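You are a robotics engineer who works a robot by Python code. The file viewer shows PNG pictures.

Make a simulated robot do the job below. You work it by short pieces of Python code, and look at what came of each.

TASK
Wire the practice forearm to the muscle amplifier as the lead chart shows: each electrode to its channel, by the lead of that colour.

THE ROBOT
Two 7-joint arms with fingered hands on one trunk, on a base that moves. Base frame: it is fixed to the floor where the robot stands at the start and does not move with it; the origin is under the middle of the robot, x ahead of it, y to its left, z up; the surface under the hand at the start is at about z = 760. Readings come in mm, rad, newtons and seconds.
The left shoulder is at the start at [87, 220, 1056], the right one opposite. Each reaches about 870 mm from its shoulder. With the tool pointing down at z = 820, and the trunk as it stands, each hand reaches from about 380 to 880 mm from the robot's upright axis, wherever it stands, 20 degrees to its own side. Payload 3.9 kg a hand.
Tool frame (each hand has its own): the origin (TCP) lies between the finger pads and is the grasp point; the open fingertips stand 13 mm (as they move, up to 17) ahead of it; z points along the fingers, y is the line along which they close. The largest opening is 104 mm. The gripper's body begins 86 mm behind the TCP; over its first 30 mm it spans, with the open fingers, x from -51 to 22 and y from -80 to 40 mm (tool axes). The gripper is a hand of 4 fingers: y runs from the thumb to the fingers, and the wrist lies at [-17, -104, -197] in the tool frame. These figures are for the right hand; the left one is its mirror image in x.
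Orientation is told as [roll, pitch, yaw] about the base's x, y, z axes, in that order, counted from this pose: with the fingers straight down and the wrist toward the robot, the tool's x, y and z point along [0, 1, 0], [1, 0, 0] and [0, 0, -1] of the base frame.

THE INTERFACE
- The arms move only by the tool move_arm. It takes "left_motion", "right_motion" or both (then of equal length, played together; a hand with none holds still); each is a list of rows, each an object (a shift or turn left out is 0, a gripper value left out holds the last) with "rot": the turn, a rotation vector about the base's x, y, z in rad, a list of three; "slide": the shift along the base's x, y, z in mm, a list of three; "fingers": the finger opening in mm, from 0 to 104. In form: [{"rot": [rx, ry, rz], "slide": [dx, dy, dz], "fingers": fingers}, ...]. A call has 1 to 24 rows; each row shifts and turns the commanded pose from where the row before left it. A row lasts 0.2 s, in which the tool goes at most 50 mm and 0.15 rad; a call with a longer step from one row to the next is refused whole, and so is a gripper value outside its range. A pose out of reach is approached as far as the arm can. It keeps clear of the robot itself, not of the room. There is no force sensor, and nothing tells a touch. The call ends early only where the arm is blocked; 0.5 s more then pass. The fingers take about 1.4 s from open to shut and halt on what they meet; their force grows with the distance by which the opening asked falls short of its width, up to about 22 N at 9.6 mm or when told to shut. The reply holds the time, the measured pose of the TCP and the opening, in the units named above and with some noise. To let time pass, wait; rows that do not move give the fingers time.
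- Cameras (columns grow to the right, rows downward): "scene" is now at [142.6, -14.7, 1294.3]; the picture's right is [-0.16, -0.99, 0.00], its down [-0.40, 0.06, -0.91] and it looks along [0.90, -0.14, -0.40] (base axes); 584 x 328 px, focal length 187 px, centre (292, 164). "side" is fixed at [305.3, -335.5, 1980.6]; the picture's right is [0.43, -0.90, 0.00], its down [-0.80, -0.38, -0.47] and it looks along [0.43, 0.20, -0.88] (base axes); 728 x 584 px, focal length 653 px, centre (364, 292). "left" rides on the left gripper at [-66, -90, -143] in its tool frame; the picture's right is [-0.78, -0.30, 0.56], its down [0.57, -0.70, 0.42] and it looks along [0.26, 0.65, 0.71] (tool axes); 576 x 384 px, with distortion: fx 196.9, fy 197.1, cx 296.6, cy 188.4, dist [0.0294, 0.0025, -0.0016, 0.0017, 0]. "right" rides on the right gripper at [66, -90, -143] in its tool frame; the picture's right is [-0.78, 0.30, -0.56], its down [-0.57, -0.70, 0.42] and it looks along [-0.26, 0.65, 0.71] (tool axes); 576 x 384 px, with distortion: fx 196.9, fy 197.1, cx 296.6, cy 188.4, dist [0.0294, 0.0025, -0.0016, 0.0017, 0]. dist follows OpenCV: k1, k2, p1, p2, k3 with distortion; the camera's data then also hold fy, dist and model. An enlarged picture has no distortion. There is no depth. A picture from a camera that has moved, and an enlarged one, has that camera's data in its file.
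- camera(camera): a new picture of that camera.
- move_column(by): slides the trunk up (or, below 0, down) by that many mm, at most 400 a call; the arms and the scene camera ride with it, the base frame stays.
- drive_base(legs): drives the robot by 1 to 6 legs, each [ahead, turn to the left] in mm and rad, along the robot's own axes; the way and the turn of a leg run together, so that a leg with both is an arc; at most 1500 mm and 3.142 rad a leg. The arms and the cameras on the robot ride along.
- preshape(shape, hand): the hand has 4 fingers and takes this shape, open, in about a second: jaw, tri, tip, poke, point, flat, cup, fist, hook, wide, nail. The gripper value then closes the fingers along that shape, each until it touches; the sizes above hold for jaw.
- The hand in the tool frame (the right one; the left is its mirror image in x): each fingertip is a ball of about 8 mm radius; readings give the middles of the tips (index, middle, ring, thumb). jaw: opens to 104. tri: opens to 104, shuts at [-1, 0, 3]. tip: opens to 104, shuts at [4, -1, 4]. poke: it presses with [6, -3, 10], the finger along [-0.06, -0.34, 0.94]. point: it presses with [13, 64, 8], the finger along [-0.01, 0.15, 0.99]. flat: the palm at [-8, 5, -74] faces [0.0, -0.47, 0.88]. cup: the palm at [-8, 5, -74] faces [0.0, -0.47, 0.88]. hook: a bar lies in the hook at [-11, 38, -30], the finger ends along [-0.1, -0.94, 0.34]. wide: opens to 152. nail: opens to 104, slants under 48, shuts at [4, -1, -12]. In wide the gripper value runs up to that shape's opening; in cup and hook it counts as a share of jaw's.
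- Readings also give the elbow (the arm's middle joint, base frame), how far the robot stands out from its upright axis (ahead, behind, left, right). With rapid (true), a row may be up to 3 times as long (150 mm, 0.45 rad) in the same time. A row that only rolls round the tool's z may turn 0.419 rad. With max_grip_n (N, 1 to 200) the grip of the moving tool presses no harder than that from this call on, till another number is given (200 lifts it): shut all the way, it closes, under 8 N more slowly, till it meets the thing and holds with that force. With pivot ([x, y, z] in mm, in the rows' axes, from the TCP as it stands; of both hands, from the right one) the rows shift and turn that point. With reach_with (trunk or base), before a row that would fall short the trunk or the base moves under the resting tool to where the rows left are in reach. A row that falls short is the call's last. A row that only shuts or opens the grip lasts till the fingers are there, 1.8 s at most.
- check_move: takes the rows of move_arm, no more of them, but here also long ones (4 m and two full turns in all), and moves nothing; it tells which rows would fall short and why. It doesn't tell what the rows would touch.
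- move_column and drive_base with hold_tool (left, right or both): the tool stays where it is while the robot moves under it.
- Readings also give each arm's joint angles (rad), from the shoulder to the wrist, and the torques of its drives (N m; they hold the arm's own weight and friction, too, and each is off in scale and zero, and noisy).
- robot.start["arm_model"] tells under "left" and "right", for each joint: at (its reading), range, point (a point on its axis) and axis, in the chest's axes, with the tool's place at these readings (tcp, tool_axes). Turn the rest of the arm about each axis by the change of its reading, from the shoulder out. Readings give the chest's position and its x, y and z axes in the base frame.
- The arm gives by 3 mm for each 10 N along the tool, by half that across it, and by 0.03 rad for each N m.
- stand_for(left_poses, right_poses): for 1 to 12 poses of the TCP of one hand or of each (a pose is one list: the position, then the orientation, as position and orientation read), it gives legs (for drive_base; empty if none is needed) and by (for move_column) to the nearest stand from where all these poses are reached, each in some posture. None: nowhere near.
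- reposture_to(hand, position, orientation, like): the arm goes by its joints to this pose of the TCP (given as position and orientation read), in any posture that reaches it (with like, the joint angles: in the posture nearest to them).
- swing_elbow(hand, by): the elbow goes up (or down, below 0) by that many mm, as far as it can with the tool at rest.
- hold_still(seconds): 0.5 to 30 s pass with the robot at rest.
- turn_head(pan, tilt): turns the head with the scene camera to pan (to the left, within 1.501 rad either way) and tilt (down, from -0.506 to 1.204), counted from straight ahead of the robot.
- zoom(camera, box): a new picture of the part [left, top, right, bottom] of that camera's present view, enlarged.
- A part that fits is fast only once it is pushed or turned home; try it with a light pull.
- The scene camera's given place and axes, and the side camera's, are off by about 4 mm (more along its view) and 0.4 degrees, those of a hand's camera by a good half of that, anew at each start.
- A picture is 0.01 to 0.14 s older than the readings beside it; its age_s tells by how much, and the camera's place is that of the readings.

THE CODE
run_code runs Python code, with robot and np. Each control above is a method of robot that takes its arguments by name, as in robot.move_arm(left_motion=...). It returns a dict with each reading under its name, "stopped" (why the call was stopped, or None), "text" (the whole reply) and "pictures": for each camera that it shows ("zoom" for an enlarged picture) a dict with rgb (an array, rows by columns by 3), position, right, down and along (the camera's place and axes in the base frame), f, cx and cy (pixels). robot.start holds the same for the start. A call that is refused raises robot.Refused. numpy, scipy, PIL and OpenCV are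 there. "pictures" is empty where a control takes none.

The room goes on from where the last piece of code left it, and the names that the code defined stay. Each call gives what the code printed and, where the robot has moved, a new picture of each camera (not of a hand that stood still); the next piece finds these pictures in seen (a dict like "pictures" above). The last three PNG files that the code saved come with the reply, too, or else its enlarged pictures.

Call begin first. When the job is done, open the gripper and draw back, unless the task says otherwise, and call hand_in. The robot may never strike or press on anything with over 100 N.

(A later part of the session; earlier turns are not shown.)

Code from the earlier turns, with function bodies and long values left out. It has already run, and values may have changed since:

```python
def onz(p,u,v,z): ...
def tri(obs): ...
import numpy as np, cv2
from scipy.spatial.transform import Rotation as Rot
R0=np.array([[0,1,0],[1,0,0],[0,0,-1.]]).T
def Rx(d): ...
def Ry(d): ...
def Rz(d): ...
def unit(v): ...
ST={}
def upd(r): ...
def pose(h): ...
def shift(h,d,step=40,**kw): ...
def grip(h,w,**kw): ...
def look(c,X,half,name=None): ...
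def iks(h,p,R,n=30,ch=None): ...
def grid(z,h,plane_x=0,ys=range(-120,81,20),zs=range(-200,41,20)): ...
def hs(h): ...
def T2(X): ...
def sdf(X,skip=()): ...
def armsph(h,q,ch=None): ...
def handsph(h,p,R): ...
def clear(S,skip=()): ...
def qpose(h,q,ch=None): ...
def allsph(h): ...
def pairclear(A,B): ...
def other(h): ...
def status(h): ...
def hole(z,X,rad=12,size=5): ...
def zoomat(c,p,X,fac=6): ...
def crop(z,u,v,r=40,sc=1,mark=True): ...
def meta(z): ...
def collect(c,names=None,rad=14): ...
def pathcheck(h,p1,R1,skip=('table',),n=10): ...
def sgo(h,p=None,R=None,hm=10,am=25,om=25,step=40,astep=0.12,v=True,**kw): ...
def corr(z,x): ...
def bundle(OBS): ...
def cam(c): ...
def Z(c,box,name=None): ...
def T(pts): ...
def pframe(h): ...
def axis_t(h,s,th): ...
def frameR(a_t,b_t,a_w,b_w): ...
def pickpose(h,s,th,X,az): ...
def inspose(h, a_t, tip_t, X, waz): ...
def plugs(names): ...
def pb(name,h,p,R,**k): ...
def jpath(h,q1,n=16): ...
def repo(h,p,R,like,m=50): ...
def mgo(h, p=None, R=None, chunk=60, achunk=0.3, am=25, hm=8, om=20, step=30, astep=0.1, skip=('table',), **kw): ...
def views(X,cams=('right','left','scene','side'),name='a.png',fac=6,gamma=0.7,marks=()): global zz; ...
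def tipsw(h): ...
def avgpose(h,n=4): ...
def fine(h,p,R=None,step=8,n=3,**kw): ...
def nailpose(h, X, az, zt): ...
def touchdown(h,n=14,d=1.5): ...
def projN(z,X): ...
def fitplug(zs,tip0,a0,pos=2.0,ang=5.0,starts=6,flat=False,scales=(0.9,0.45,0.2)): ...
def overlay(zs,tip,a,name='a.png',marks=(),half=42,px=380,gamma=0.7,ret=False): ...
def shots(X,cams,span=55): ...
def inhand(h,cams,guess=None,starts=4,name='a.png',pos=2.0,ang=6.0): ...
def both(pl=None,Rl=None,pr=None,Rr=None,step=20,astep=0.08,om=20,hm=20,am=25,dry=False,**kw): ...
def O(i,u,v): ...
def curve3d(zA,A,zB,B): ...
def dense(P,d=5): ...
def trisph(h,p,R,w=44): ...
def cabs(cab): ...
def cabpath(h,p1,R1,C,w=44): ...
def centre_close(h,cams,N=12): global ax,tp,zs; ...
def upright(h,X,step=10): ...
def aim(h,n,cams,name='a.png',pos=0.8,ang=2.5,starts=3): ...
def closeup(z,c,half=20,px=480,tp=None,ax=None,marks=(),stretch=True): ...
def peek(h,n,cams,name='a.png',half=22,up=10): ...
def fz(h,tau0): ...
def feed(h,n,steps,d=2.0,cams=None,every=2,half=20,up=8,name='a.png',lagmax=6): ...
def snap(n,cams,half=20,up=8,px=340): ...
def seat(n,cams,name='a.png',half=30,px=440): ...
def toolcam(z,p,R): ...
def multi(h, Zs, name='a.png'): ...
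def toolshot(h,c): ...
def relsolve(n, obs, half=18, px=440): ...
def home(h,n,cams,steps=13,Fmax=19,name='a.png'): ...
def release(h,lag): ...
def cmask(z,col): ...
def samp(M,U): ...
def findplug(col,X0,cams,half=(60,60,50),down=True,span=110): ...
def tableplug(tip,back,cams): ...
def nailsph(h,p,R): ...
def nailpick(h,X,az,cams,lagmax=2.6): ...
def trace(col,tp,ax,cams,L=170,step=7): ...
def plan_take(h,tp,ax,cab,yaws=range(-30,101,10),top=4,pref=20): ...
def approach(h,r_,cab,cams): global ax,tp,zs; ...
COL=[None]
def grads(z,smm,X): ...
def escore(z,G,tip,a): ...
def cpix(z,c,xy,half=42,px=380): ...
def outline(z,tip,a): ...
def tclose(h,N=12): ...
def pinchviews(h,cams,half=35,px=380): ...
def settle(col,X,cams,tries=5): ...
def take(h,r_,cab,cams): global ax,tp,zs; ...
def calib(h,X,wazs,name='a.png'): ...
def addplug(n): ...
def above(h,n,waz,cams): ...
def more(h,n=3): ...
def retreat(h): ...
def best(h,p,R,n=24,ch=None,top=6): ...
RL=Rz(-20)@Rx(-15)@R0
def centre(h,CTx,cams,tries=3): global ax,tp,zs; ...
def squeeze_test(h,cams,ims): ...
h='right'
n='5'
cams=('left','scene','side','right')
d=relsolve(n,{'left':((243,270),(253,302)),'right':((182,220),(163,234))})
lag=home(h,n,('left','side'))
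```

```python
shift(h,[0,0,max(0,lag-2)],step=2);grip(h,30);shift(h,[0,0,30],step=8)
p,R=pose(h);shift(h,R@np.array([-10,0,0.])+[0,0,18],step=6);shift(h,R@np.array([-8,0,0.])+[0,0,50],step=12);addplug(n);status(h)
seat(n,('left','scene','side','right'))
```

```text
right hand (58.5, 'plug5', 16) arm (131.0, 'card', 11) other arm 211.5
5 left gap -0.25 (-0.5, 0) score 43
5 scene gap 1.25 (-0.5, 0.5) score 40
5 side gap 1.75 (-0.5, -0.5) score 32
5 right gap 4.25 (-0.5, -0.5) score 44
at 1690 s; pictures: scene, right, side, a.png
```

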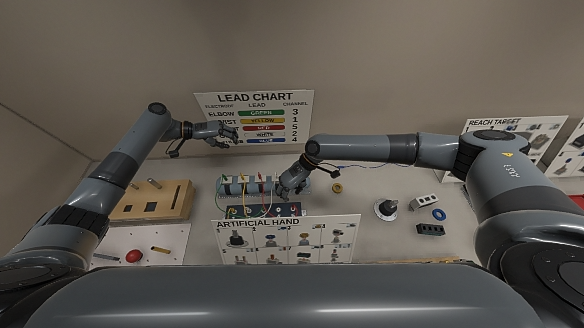

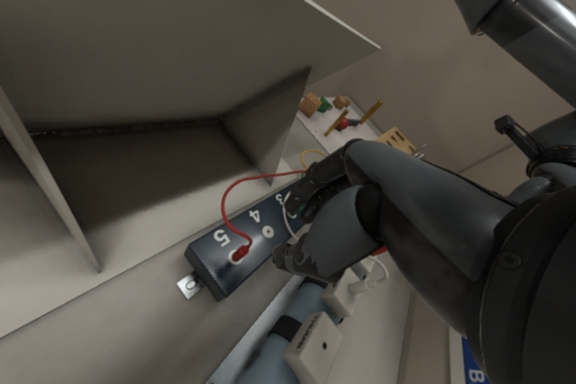

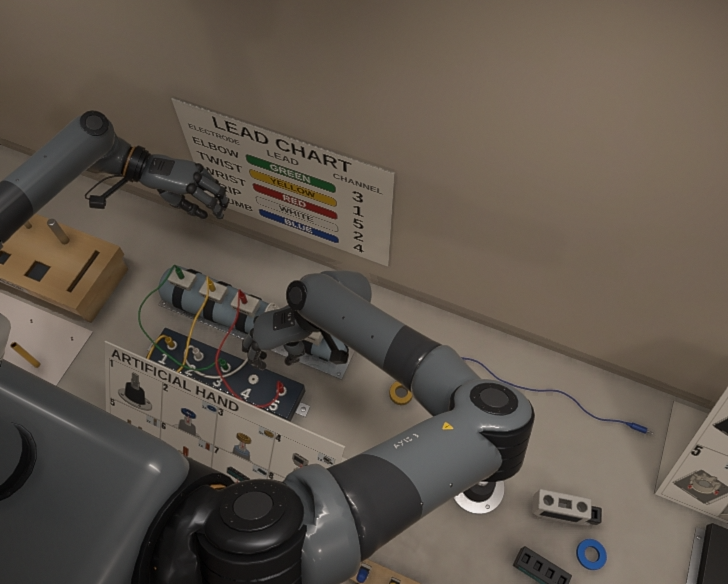

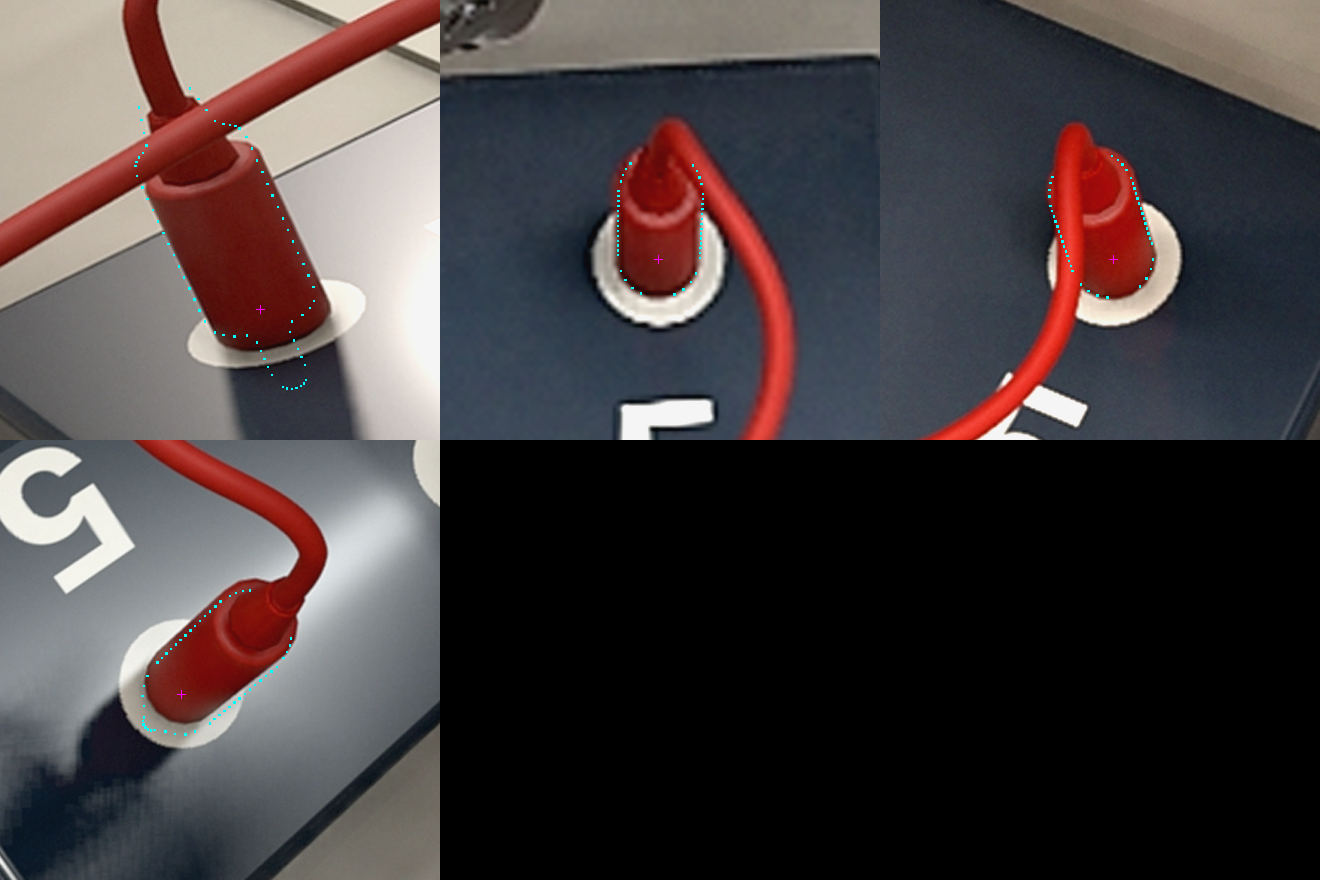

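```python
COL[0]='blue';h='right'
mgo(h,np.array([690,-60,1030.]),Rz(95)@R0,chunk=80)
mgo(h,np.array([780,-280,1030.]),Rz(0)@R0,chunk=120,achunk=0.6)
mgo('left',np.array([740,300,1100.]),Rx(-22)@R0,chunk=120,achunk=0.6);grip('left',44)
upd(robot.preshape(shape='nail',hand=h));grip(h,24)
upd(robot.turn_head(pan=-0.1,tilt=0.95))
pn,Rn=nailpose(h,(835,-251),94,768);print(clear(nailsph(h,pn,Rn),('table',)),pathcheck(h,pn,Rn))
mgo(h,pn+[-15,-60,130],Rn,chunk=120)
zs,tp,ax,az=tableplug((833,-223),(836,-265),('right','scene'));print(tp,ax,az)
```

```text
right [688.0, -58.9, 1028.6] [ 0.1  0.3 94.9] w 29.0 q [1.18, 1.162, -1.421, 2.129, 1.751, -0.73, -0.63] elb [526.2, -432.6, 1349.8] chest [240.9, -0.3, 1350.7]
right hand (142.4, 'card', 2) arm (187.8, 'wall', 14) other arm 239.8
right [781.9, -280.7, 1032.3] [-0.1  0.2  0.1] w 29.0 q [0.822, 1.545, -1.316, 2.178, 0.59, -0.792, 1.328] elb [417.4, -495.0, 1357.9] chest [241.6, 0.6, 1345.6]
right hand (103.9, 'wall', 2) arm (155.9, 'card', 13) other arm 319.8
left [739.6, 300.3, 1101.1] [-21.9   0.2   0. ] w 27.4 q [-0.239, 1.782, -0.126, 2.26, 1.229, -0.447, 0.981] elb [329.0, 508.7, 1403.6] chest [242.1, 0.2, 1348.5]
left hand (118.3, 'wall', 10) arm (223.2, 'card', 13) other arm 320.5
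(30.8, 'wall', 2) ((45.7, 'ring', 19), (82.8, 'card', 10), 320.6, array([ 0.59,  0.72, -1.39,  1.13,  0.09, -0.58,  1.67]))
right [818.1, -315.4, 885.2] [  0.1   0.  -10.9] w 23.8 q [0.642, 1.18, -1.346, 1.684, 0.298, -0.71, 1.553] elb [452.9, -467.0, 1257.3] chest [242.6, 0.4, 1348.2]
right hand (68.2, 'wall', 2) arm (119.3, 'card', 13) other arm 321.1
table plug [ 832.96 -224.6   768.03] [-0.07  1.    0.07] az 93.8 [87, 79]
[ 832.96 -224.6   768.03] [-0.07  1.    0.07] 93.84984583880001
at 1709 s; pictures: scene, right, left, side, 3800_zoom.png, 3802_zoom.png
```

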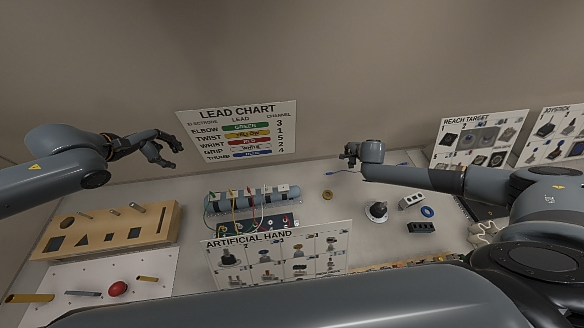

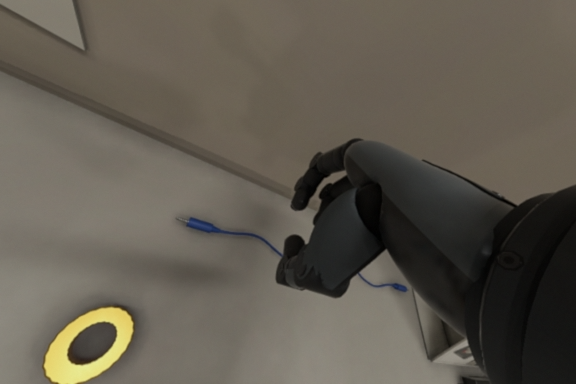

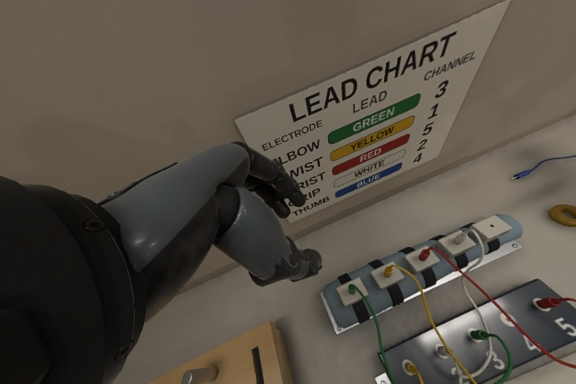

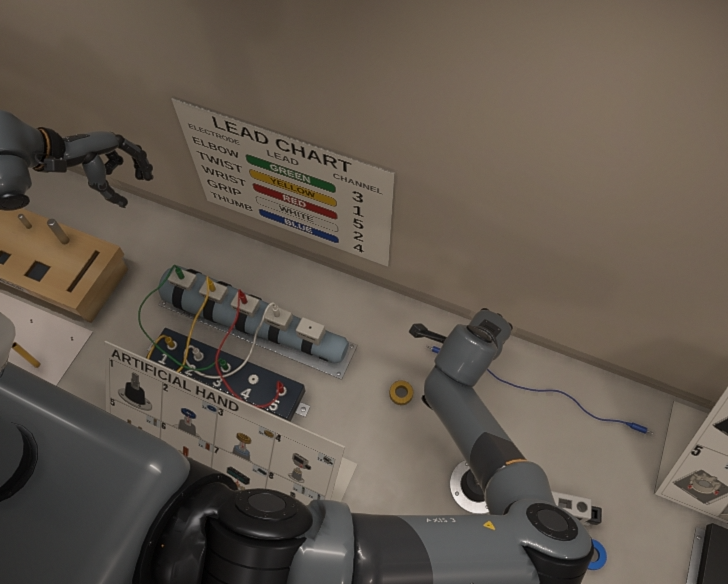

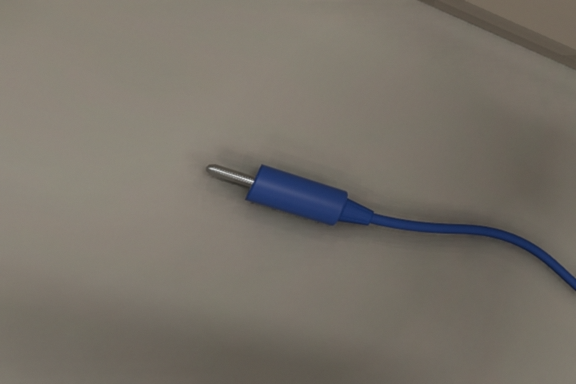

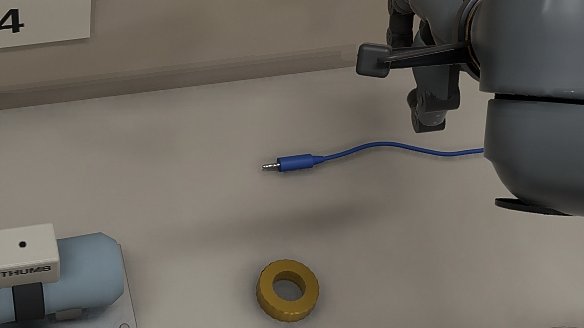

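```python
z=zs[0];tip_=onz(z,208,169,765);bk_=onz(z,343,208,765);print(tip_,bk_)
ax=unit(tip_-bk_);az=np.degrees(np.arctan2(ax[1],ax[0]));Xp=bk_+14*ax;print(Xp,az,tp-28*ax)
Xp=(Xp+tp-28*ax)/2
pn,Rn=nailpose(h,Xp,az,768)
if mgo(h,pn+[0,0,80],Rn,chunk=50,hm=4) and mgo(h,pn+[0,0,35],Rn,chunk=30,hm=2,step=12): nailpick(h,Xp,az,('right','left'))
```

```text
[ 833.54 -225.35  765.  ] [ 836.23 -266.98  765.  ]
[ 835.33 -253.01  765.  ] 93.6948141689957 [ 834.77 -252.55  768.03]
right [836.5, -256.5, 835.2] [ -0.1   0.  -11.3] w 23.8 q [0.654, 0.93, -1.374, 1.478, 0.223, -0.75, 1.602] elb [480.8, -419.9, 1211.5] chest [242.8, 0.8, 1348.9]
right hand (47.1, 'wall', 2) arm (92.6, 'card', 11) other arm 321.0
right [833.0, -258.6, 790.0] [ -0.1   0.  -11.3] w 23.8 q [0.606, 0.82, -1.37, 1.3, 0.145, -0.667, 1.63] elb [478.8, -399.3, 1184.8] chest [242.7, 0.5, 1348.8]
right hand (50.7, 'wall', 2) arm (87.2, 'card', 10) other arm 321.2
right hand (45.8, 'wall', 2) arm (84.7, 'card', 10) other arm 321.2
[(np.float64(759.5), np.float64(-1.0), 18.52), (np.float64(758.1), np.float64(-0.9), 18.27), (np.float64(756.3), np.float64(-1.2), 18.8), (np.float64(754.4), np.float64(-1.6), 17.98), (np.float64(754.4), np.float64(-0.1), 16.79), (np.float64(754.1), np.float64(1.1), 15.04), (np.float64(754.0), np.float64(2.5), 13.03), (np.float64(755.5), np.float64(5.5), 12.23)]
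[[ 858.78 -252.36  767.73]
 [ 818.23 -252.56  768.7 ]]
8.9 [[7.7, 8.2, -12.8], [1.3, -15.1, -13.6]]
5.6 [[8.1, 7.9, -11.9], [0.3, -15.0, -13.0]]
at 1727 s; pictures: scene, right, side, a.png
```

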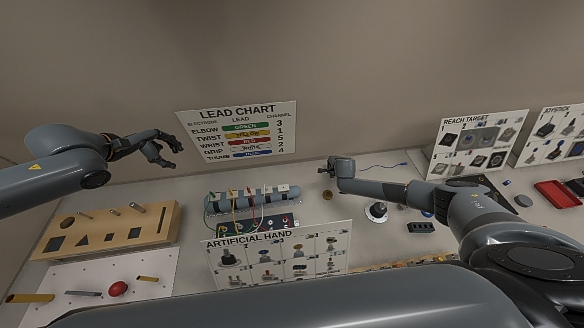

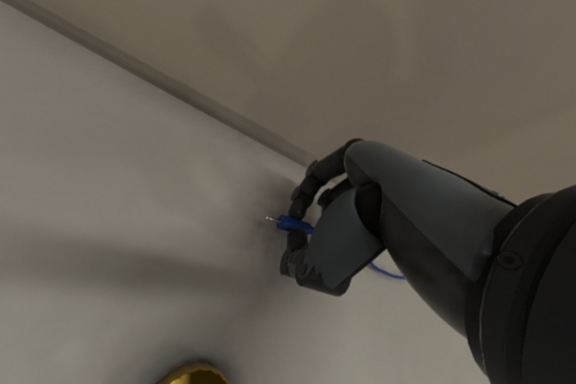

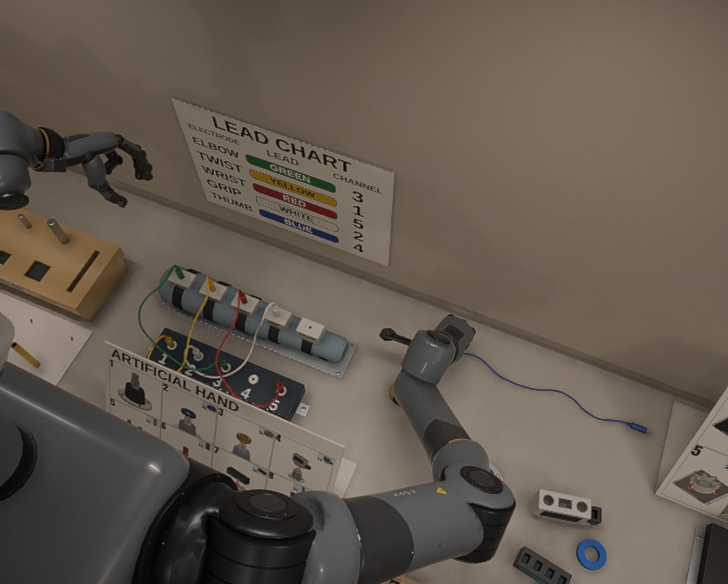

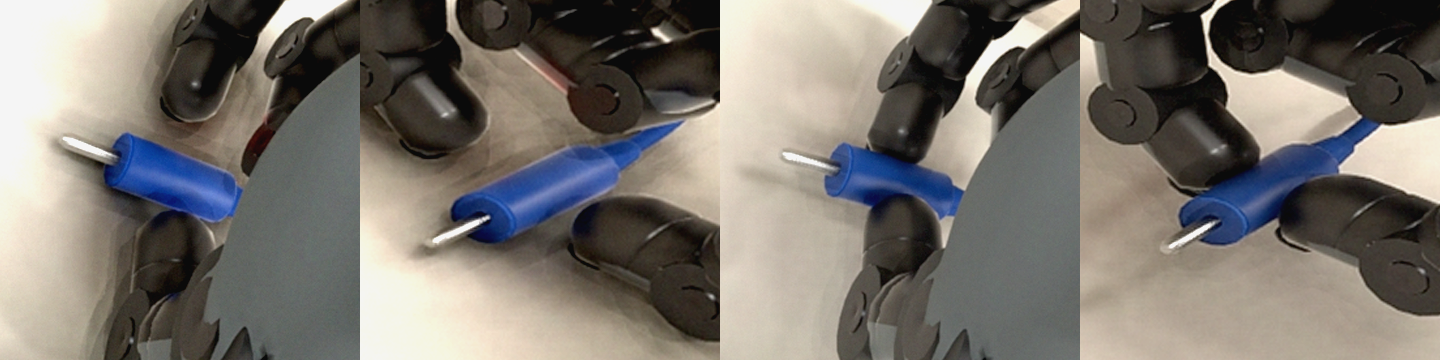

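```python
p,R=pose(h)
for P,R_ in (([838,-280,880],R),([845,-350,1020],R),([852,-460,1150],Rz(10)@R),([845,-470,1290],Rz(25)@Ry(-10)@R)):
    ok=mgo(h,np.array(P,float),R_,chunk=90,step=13,astep=0.05,hm=4);print(ok,ST[h+'_grip_width'])
    if not ok: break
views([850,-450,1000],cams=('side','scene','left'),fac=1.6,name='b.png')
Rt=Rz(35)@Ry(-8)@R0
ok=ok and mgo(h,np.array([800,-270,1420.]),Rt,chunk=120,step=12,astep=0.05,hm=4) and mgo(h,np.array([715,85,1450.]),Rt,chunk=190,step=12,hm=4);print(ok,ST[h+'_grip_width'])
mgo('left',np.array([735,240,1095.]),Rx(-22)@R0,chunk=120)
upd(robot.turn_head(pan=0,tilt=0.7));upd(robot.hold_still(seconds=25));print(ST[h+'_grip_width'])
views([745,50,1075],cams=('right','left','scene','side'),fac=4)
```

```text
right [837.5, -280.7, 881.2] [  0.   -0.1 -11.3] w 5.6 q [0.689, 1.072, -1.356, 1.625, 0.314, -0.773, 1.55] elb [476.1, -443.7, 1243.6] chest [242.2, -0.1, 1349.2]
right hand (47.3, 'wall', 2) arm (112.0, 'card', 12) other arm 320.9
True 5.6
right [845.5, -348.5, 1019.8] [ -0.1   0.  -11.3] w 5.6 q [0.838, 1.433, -1.286, 1.885, 0.689, -0.789, 1.311] elb [441.7, -485.6, 1338.3] chest [242.1, -0.6, 1347.8]
right hand (42.4, 'wall', 2) arm (165.4, 'wall', 14) other arm 320.4
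True 5.6
right [854.4, -462.4, 1150.9] [ 0.1 -0.1 -1.4] w 6.4 q [1.0, 1.693, -1.178, 1.777, 1.421, -0.726, 0.51] elb [400.3, -497.8, 1408.7] chest [242.1, -0.7, 1347.8]
right hand (39.8, 'wall', 2) arm (152.7, 'wall', 14) other arm 319.8
True 6.4
right [841.9, -468.3, 1291.2] [ 2.1 -9.7 13.5] w 5.2 q [1.089, 1.85, -0.984, 1.707, 1.97, -0.813, -0.084] elb [364.5, -495.0, 1441.9] chest [242.3, -0.7, 1347.8]
right hand (60.2, 'wall', 13) arm (181.0, 'wall', 14) other arm 319.4
True 5.2
right [800.2, -270.6, 1417.5] [-0.1 -8.  35. ] w 5.1 q [1.395, 1.698, -0.819, 1.906, 1.976, -1.168, 0.063] elb [405.7, -484.2, 1459.4] chest [240.7, 0.2, 1349.7]
right hand (82.8, 'wall', 15) arm (200.6, 'wall', 14) other arm 317.9
right [715.4, 84.2, 1449.8] [-0.1 -8.  35. ] w 5.1 q [1.885, 0.93, -1.014, 2.025, 1.51, -1.347, 1.025] elb [564.7, -329.9, 1508.3] chest [242.4, 0.2, 1350.9]
right hand (151.1, 'wall', 15) arm (275.6, 'wall', 14) other arm 245.4
True 5.1
left [735.3, 240.5, 1094.2] [-21.9   0.2   0. ] w 43.9 q [-0.021, 1.545, -0.325, 2.353, 0.934, -0.679, 1.147] elb [338.1, 513.7, 1331.1] chest [242.7, -0.1, 1350.9]
left hand (125.4, 'wall', 10) arm (190.4, 'card', 13) other arm 215.1
5.3
at 1790 s; pictures: scene, right, left, side, b.png, a.png
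```

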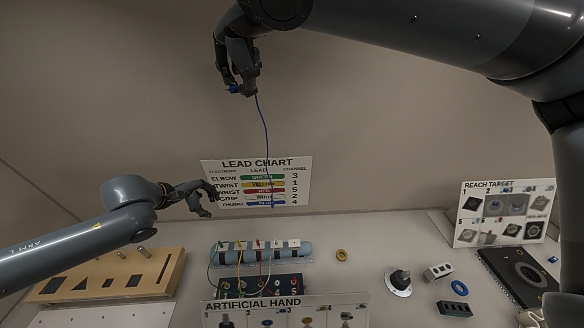

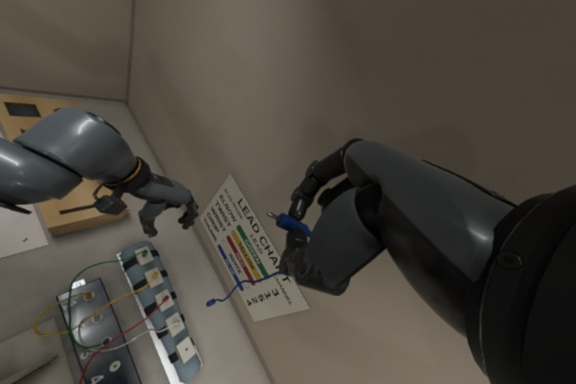

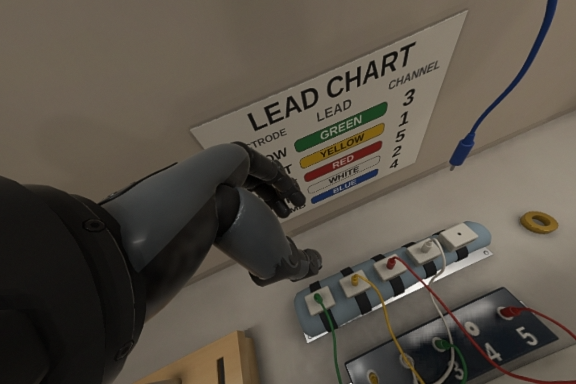

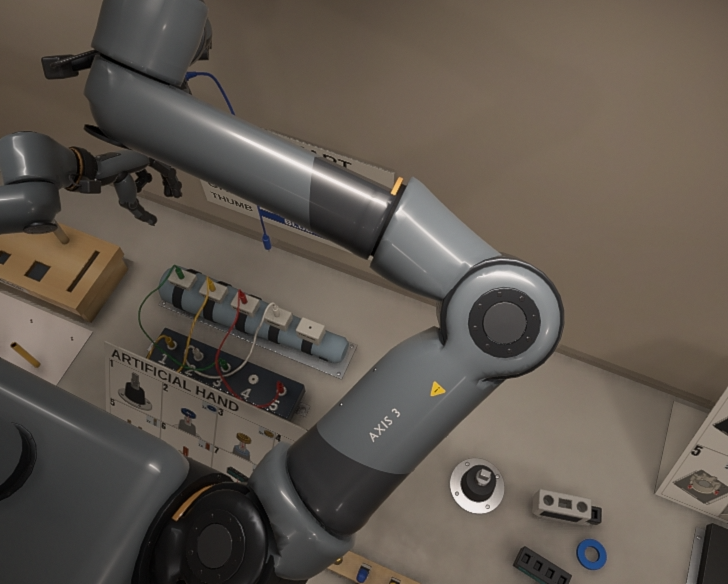

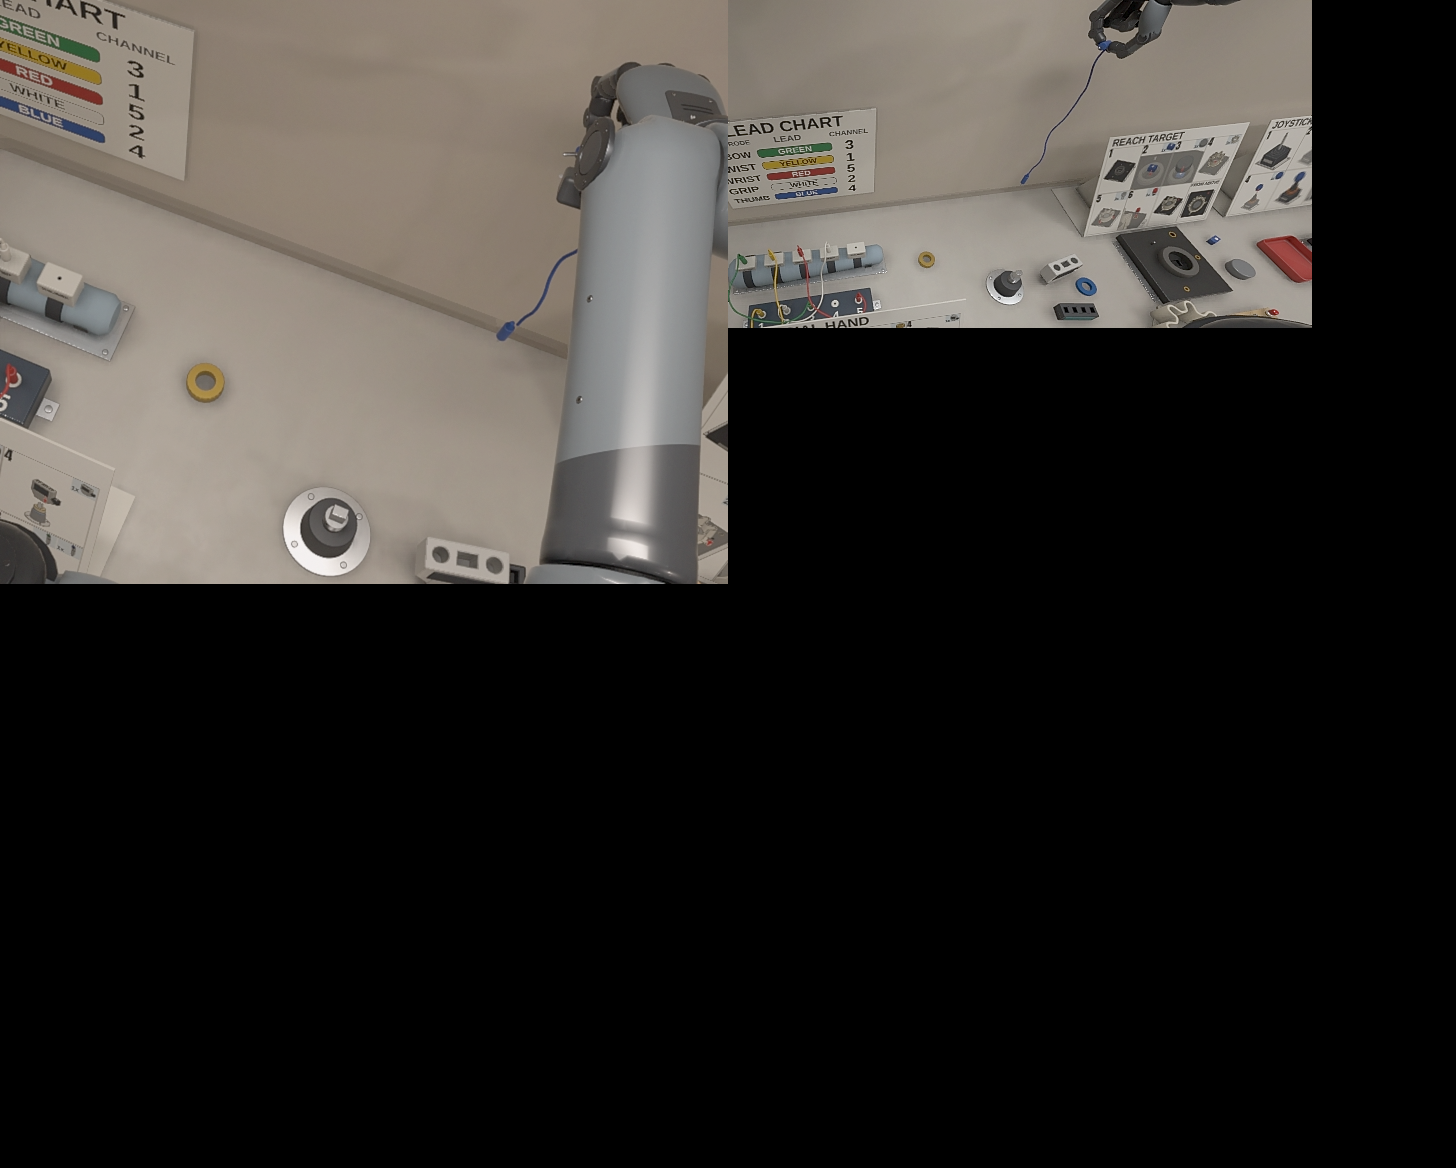

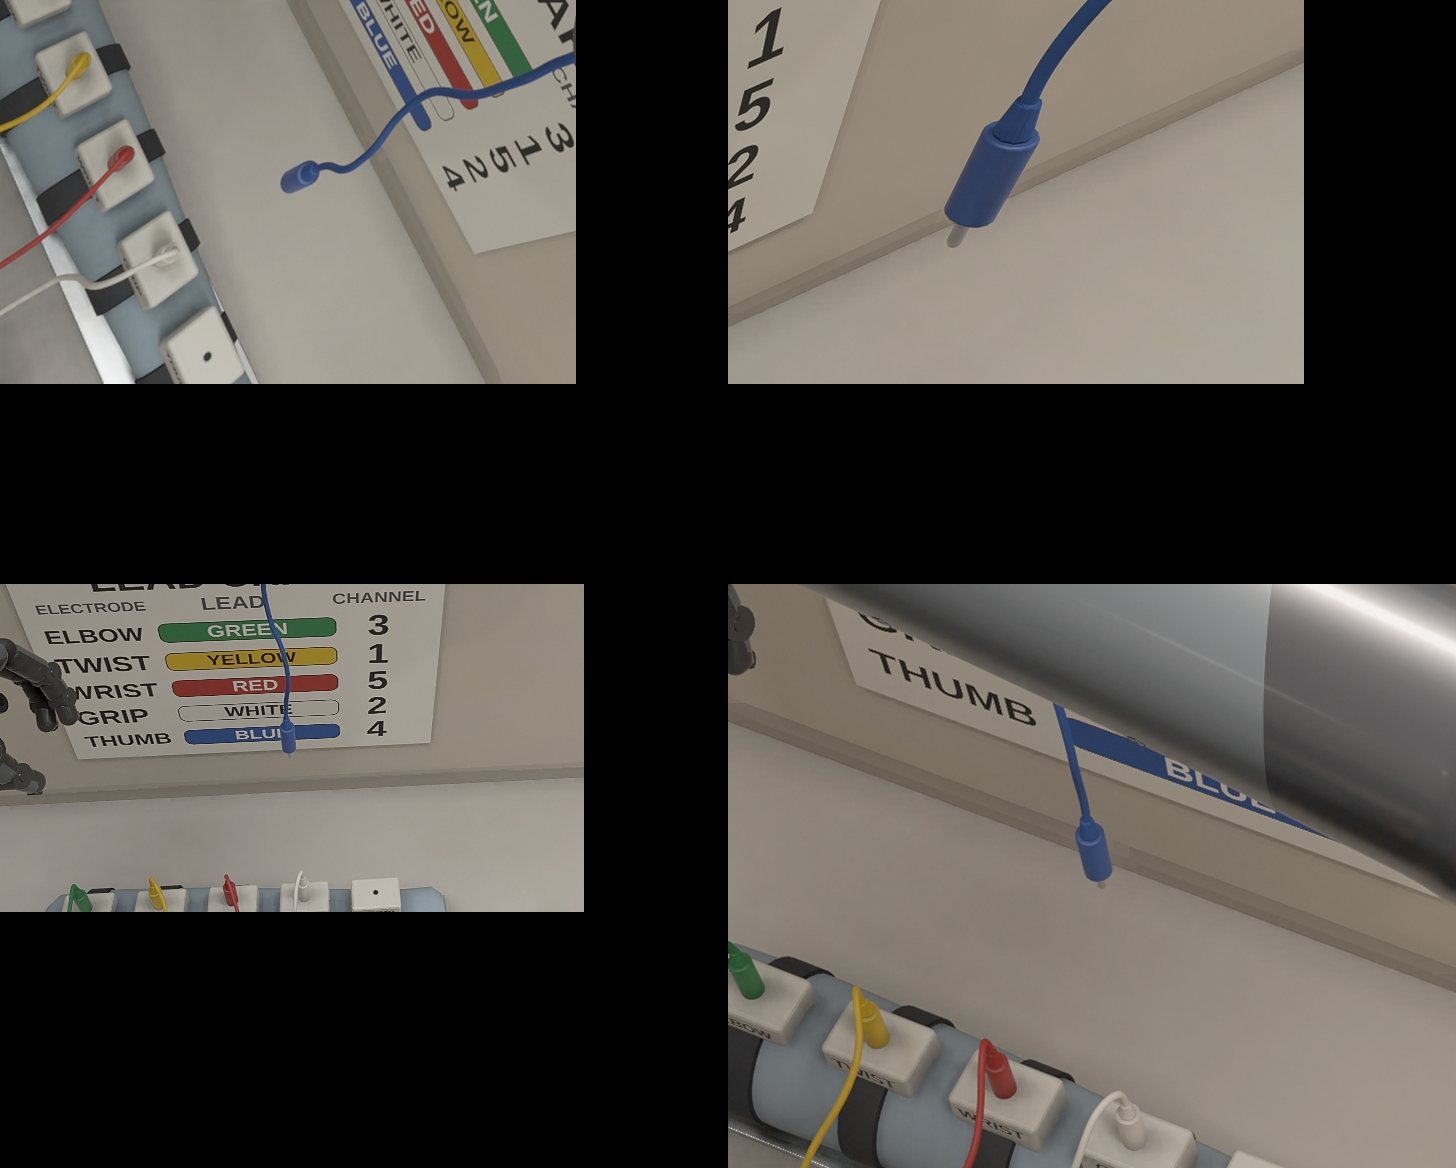

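```python
X,e=tri([O(1,993,175),O(3,1094,853),O(2,289,740)]);print(X,e)
settle('blue',X,('side',))
cams=('left','scene','side','right');zs,tp,ax=findplug('blue',X,cams[:3],half=(25,25,25));cab=trace('blue',tp,ax,('left','scene','right'));PT=plan_take('left',tp,ax,cab,pref=55,top=8);print(ST['right_grip_width'])
```

```text
[ 752.67   53.05 1077.05] [0.13, 1.27, 1.17]
swing [0.   0.02]
found blue [ 753.55   53.64 1049.39] [ 0.01  0.01 -1.  ] 44.6 [84, 62, 47]
score 5.4 cable 8.5 yaw 50 tx -15 ty -12 env 96 other 170 [-14.53 -11.54 -50.09] [ 0.77  0.58 -0.25] True
score 5.3 cable 14.6 yaw 60 tx -22 ty -5 env 80 other 168 [-21.56  -4.49 -60.03] [ 0.82  0.44 -0.37] True
score 5.2 cable 9.2 yaw 40 tx -15 ty -12 env 101 other 169 [-14.53 -11.62 -40.1 ] [ 0.66  0.71 -0.25] True
score 5.1 cable 14.6 yaw 70 tx -22 ty -5 env 62 other 172 [-21.59  -4.42 -70.03] [ 0.88  0.29 -0.37] True
score 5.0 cable 9.7 yaw 30 tx -15 ty -12 env 108 other 168 [-14.54 -11.7  -30.09] [ 0.53  0.81 -0.25] True
score 4.8 cable 10.0 yaw 20 tx -15 ty -12 env 115 other 170 [-14.56 -11.78 -20.09] [ 0.38  0.89 -0.25] True
score 4.7 cable 7.0 yaw 80 tx -15 ty -5 env 61 other 160 [-14.63  -4.54 -80.03] [ 0.96  0.15 -0.25] True
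score 4.6 cable 10.2 yaw 10 tx -15 ty -12 env 116 other 168 [-14.6  -11.85 -10.08] [ 0.22  0.94 -0.25] True
5.3
at 1792 s; pictures: scene, side, b.png
```

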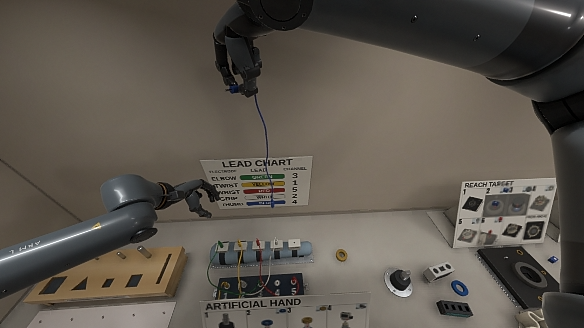

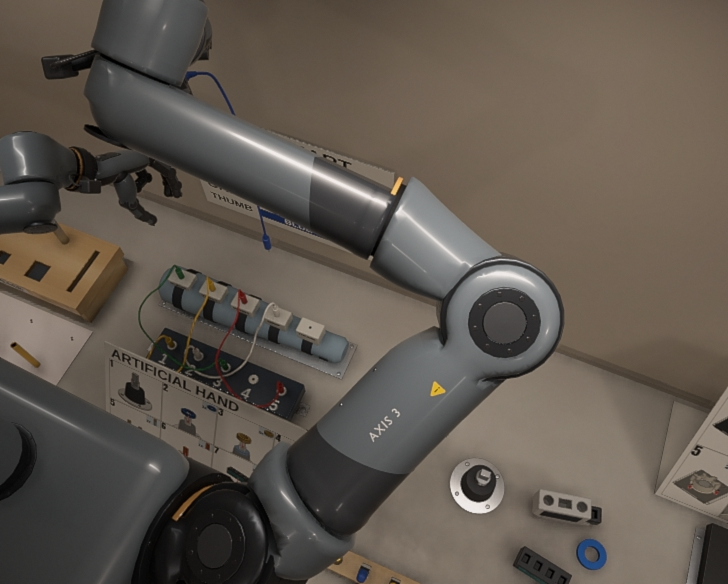

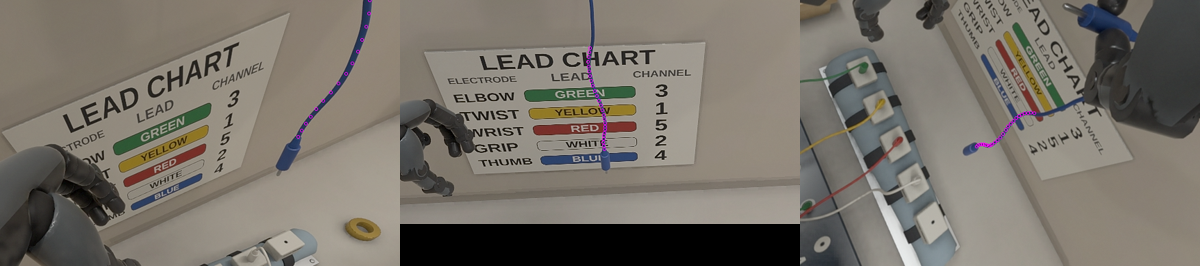

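```python
h='left'
if approach(h,PT[2],cab,cams):
    p,R=avgpose(h,2);c_=tp-30*ax;Rn=Rot.from_rotvec(np.radians(4)*R[:,0]).as_matrix()@R
    if (Rn.T@ax)[1]<(R.T@ax)[1]: Rn=Rot.from_rotvec(-np.radians(4)*R[:,0]).as_matrix()@R
    CTL=np.array([0.4,2,3.5]);fine(h,c_-Rn@CTL,Rn,step=3);upd(robot.hold_still(seconds=3))
    if centre(h,CTL,cams):
        ims=overlay(zs,tp,ax,marks=tipsw(h)[[0,1,3]],ret=True);tclose(h);squeeze_test(h,cams,ims)
print(ST['right_grip_width'])
```

```text
cable clearance on the way 65.9
left [803.1, 108.3, 1065.4] [-14.6 -11.9 -40.1] w 43.9 q [0.567, 1.112, -0.778, 2.023, 1.257, -0.668, 0.215] elb [456.5, 459.0, 1248.2] chest [241.9, 0.4, 1350.9]
left hand (47.5, 'wall', 15) arm (144.3, 'wall', 14) other arm 190.4
[ 754.46   53.84 1050.25] [ 0.01 -0.01 -1.  ] [86, 52, 63, 13]
[ 754.38   54.14 1049.08] [ 0.    0.01 -1.  ] [67, 57, 61, 7] pinch point off [ 0.33  1.53 -0.19] [ 0.25 -0.21  0.95]
left [751.0, 55.8, 1082.0] [-14.7 -11.7 -40.1] w 43.9 q [0.513, 1.072, -0.789, 2.217, 0.972, -0.744, 0.494] elb [450.1, 454.7, 1228.7] chest [242.5, 0.1, 1350.9]
off [ 0.52 -2.96  1.38] [ 0.25 -0.13  0.96] [46, 63, 61, 4]
off [-0.17 -0.61  0.6 ] [ 0.25 -0.13  0.96] [57, 62, 60, 4]
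left 3.9 [[-6.9, 6.8, 3.3], [11.0, 7.7, 3.6], [0.6, -11.3, 2.0]]
2.2 [[-6.9, 6.8, 3.3], [11.1, 6.3, 3.5], [-0.1, -10.4, 1.4]]
2.2 [[-6.9, 6.8, 3.3], [11.1, 6.3, 3.5], [-0.1, -10.4, 1.4]]
5.3
at 1819 s; pictures: scene, right, left, side, a.png
```

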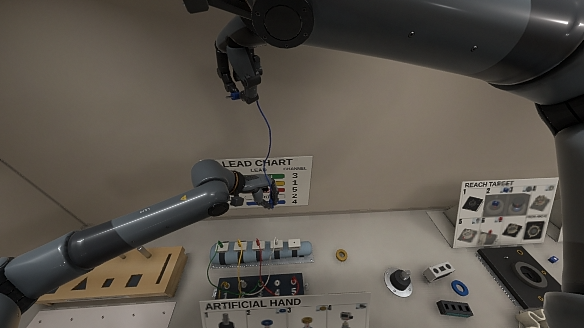

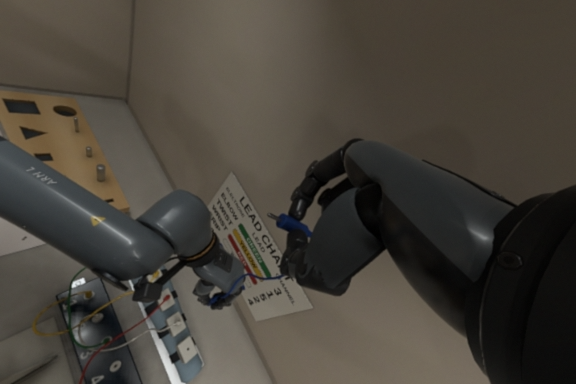

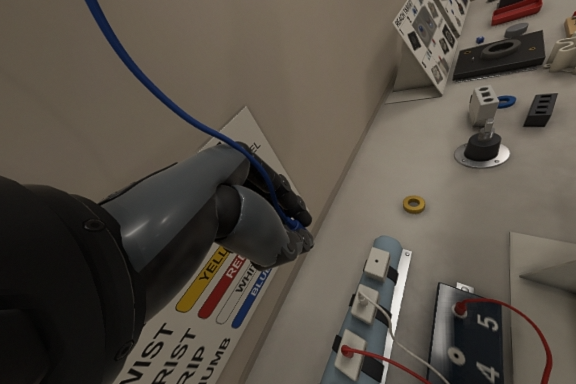

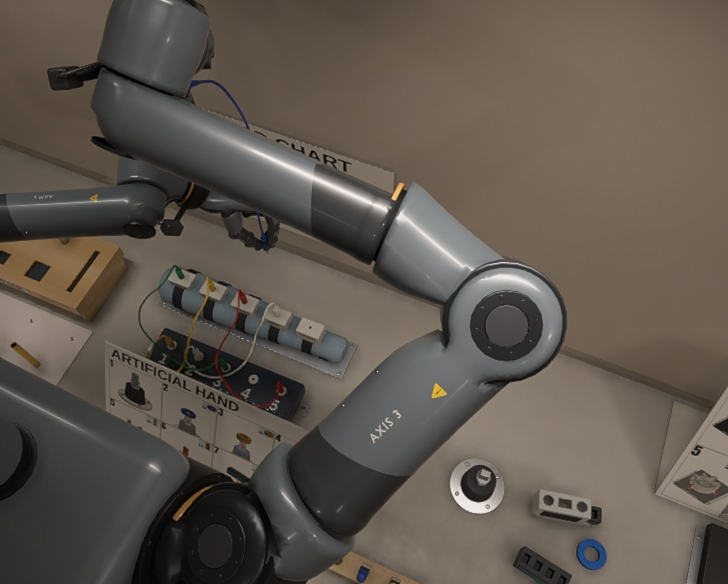

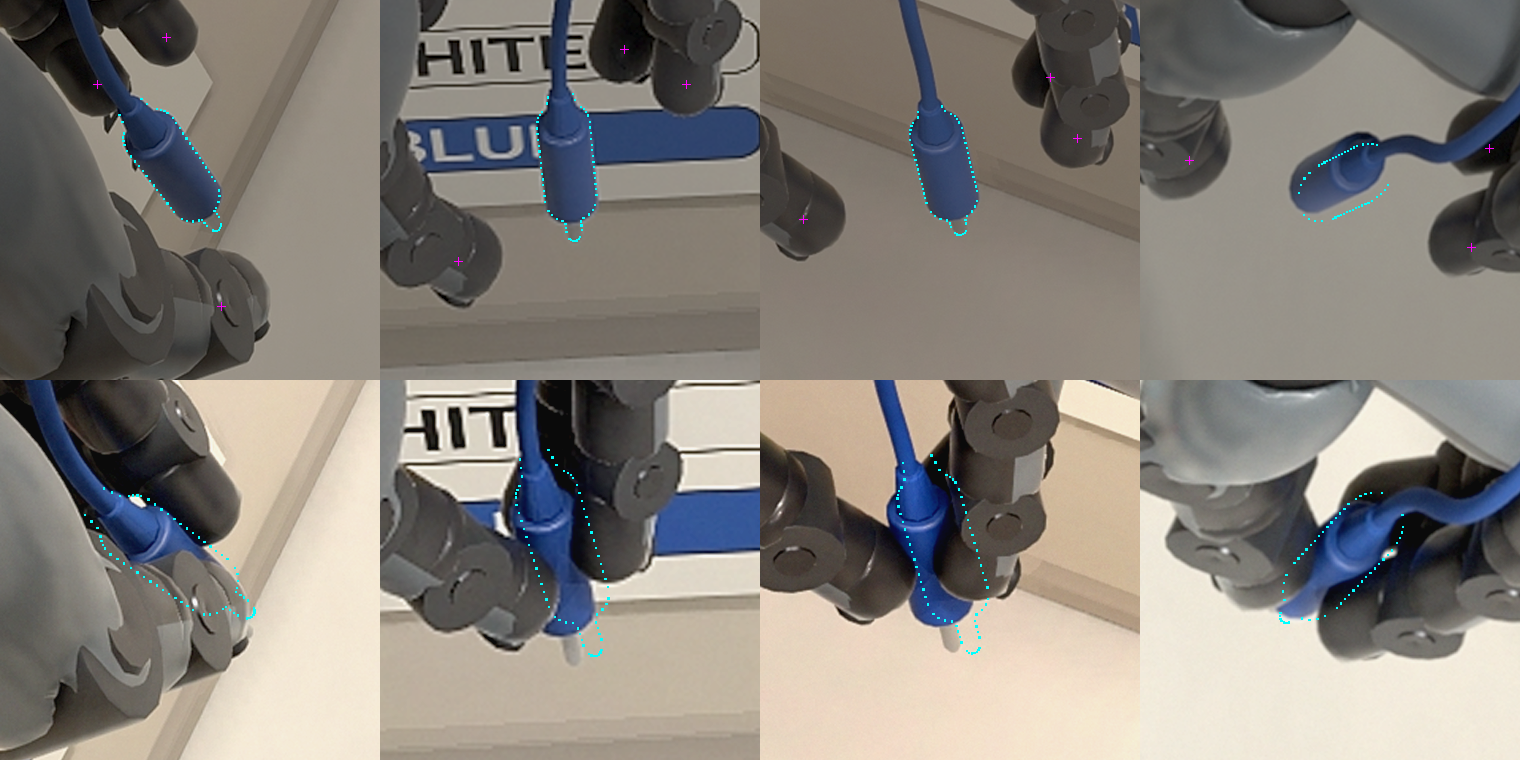

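```python
seq=[([750,170,1115.],Rz(-30)@Rx(-18)@R0,[735,-10,1375.],Rz(60)@Ry(-8)@R0),
     ([750,210,1250.],RL,[725,-20,1250.],Rz(80)@Ry(-5)@R0),
     ([752,175,1360.],RL,[712,5,1145.],Rz(85)@R0),
     ([755,125,1395.],RL,[700,55,1130.],Rz(85)@R0)]
for pl,Rl,pr,Rr in seq:
    ok=both(np.array(pl),Rl,np.array(pr),Rr,step=12,astep=0.06);print(ok,ST['left_grip_width'],ST['right_grip_width'])
    if not ok: break
views([740,80,1200],cams=('right','left','scene','side'),fac=2.5,name='b.png')
if ok:
    grip('right',40);upd(robot.hold_still(seconds=1.5))
    views([740,80,1130],cams=('right','left','scene','side'),fac=3)
```

```text
left [749.4, 169.4, 1115.3] [-18.3   0.1 -30.1] w 3.1 q [0.492, 1.393, -0.599, 2.224, 1.428, -0.841, 0.45] elb [412.6, 494.8, 1311.5] chest [241.3, -0.1, 1350.5]
right [735.9, -10.1, 1374.8] [-0.2 -8.2 60.3] w 5.2 q [1.506, 1.23, -0.869, 2.142, 1.778, -1.082, 0.309] elb [525.7, -426.8, 1439.7] chest [241.3, -0.1, 1350.5]
clear (89.4, 'wall', 15, 'left') (182.2, 'wall', 14, 'left') 146.8
True 3.1 5.2
left [751.0, 212.3, 1250.3] [-14.8  -0.1 -20. ] w 3.1 q [0.571, 1.665, -0.342, 2.283, 1.672, -0.962, 0.62] elb [381.6, 504.2, 1396.4] chest [241.7, -0.5, 1352.1]
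right [724.2, -20.1, 1250.1] [-0.1 -4.8 79.8] w 4.7 q [1.267, 1.196, -0.927, 2.161, 1.852, -1.005, -0.168] elb [524.3, -435.1, 1387.1] chest [241.7, -0.5, 1352.1]
clear (90.3, 'wall', 15, 'left') (183.5, 'wall', 14, 'right') 169.3
True 3.1 4.7
left [754.3, 175.2, 1359.2] [-15.   -0.1 -20. ] w 3.1 q [0.958, 1.48, -0.36, 2.173, 1.735, -1.312, 0.738] elb [442.9, 487.7, 1390.8] chest [241.7, -0.8, 1349.2]
right [713.0, 4.8, 1144.3] [-0.1 -0.1 84.7] w 4.2 q [1.204, 1.054, -1.126, 2.15, 1.627, -0.939, -0.185] elb [548.6, -409.7, 1346.8] chest [241.7, -0.8, 1349.2]
clear (95.5, 'wall', 15, 'left') (183.1, 'wall', 14, 'right') 143.8
True 3.1 4.2
left [753.6, 124.2, 1395.7] [-14.8  -0.1 -20. ] w 3.1 q [1.185, 1.314, -0.466, 2.126, 1.669, -1.438, 0.871] elb [491.6, 456.9, 1397.0] chest [241.8, -0.1, 1347.1]
right [699.9, 55.3, 1130.6] [-0.1 -0.2 85.1] w 4.5 q [1.246, 0.913, -1.204, 2.121, 1.497, -0.911, -0.051] elb [570.7, -376.0, 1339.1] chest [241.8, -0.1, 1347.1]
clear (94.0, 'wall', 15, 'left') (184.3, 'wall', 14, 'right') 124.8
True 3.1 4.5
at 1837 s; pictures: scene, right, left, side, b.png, a.png
```

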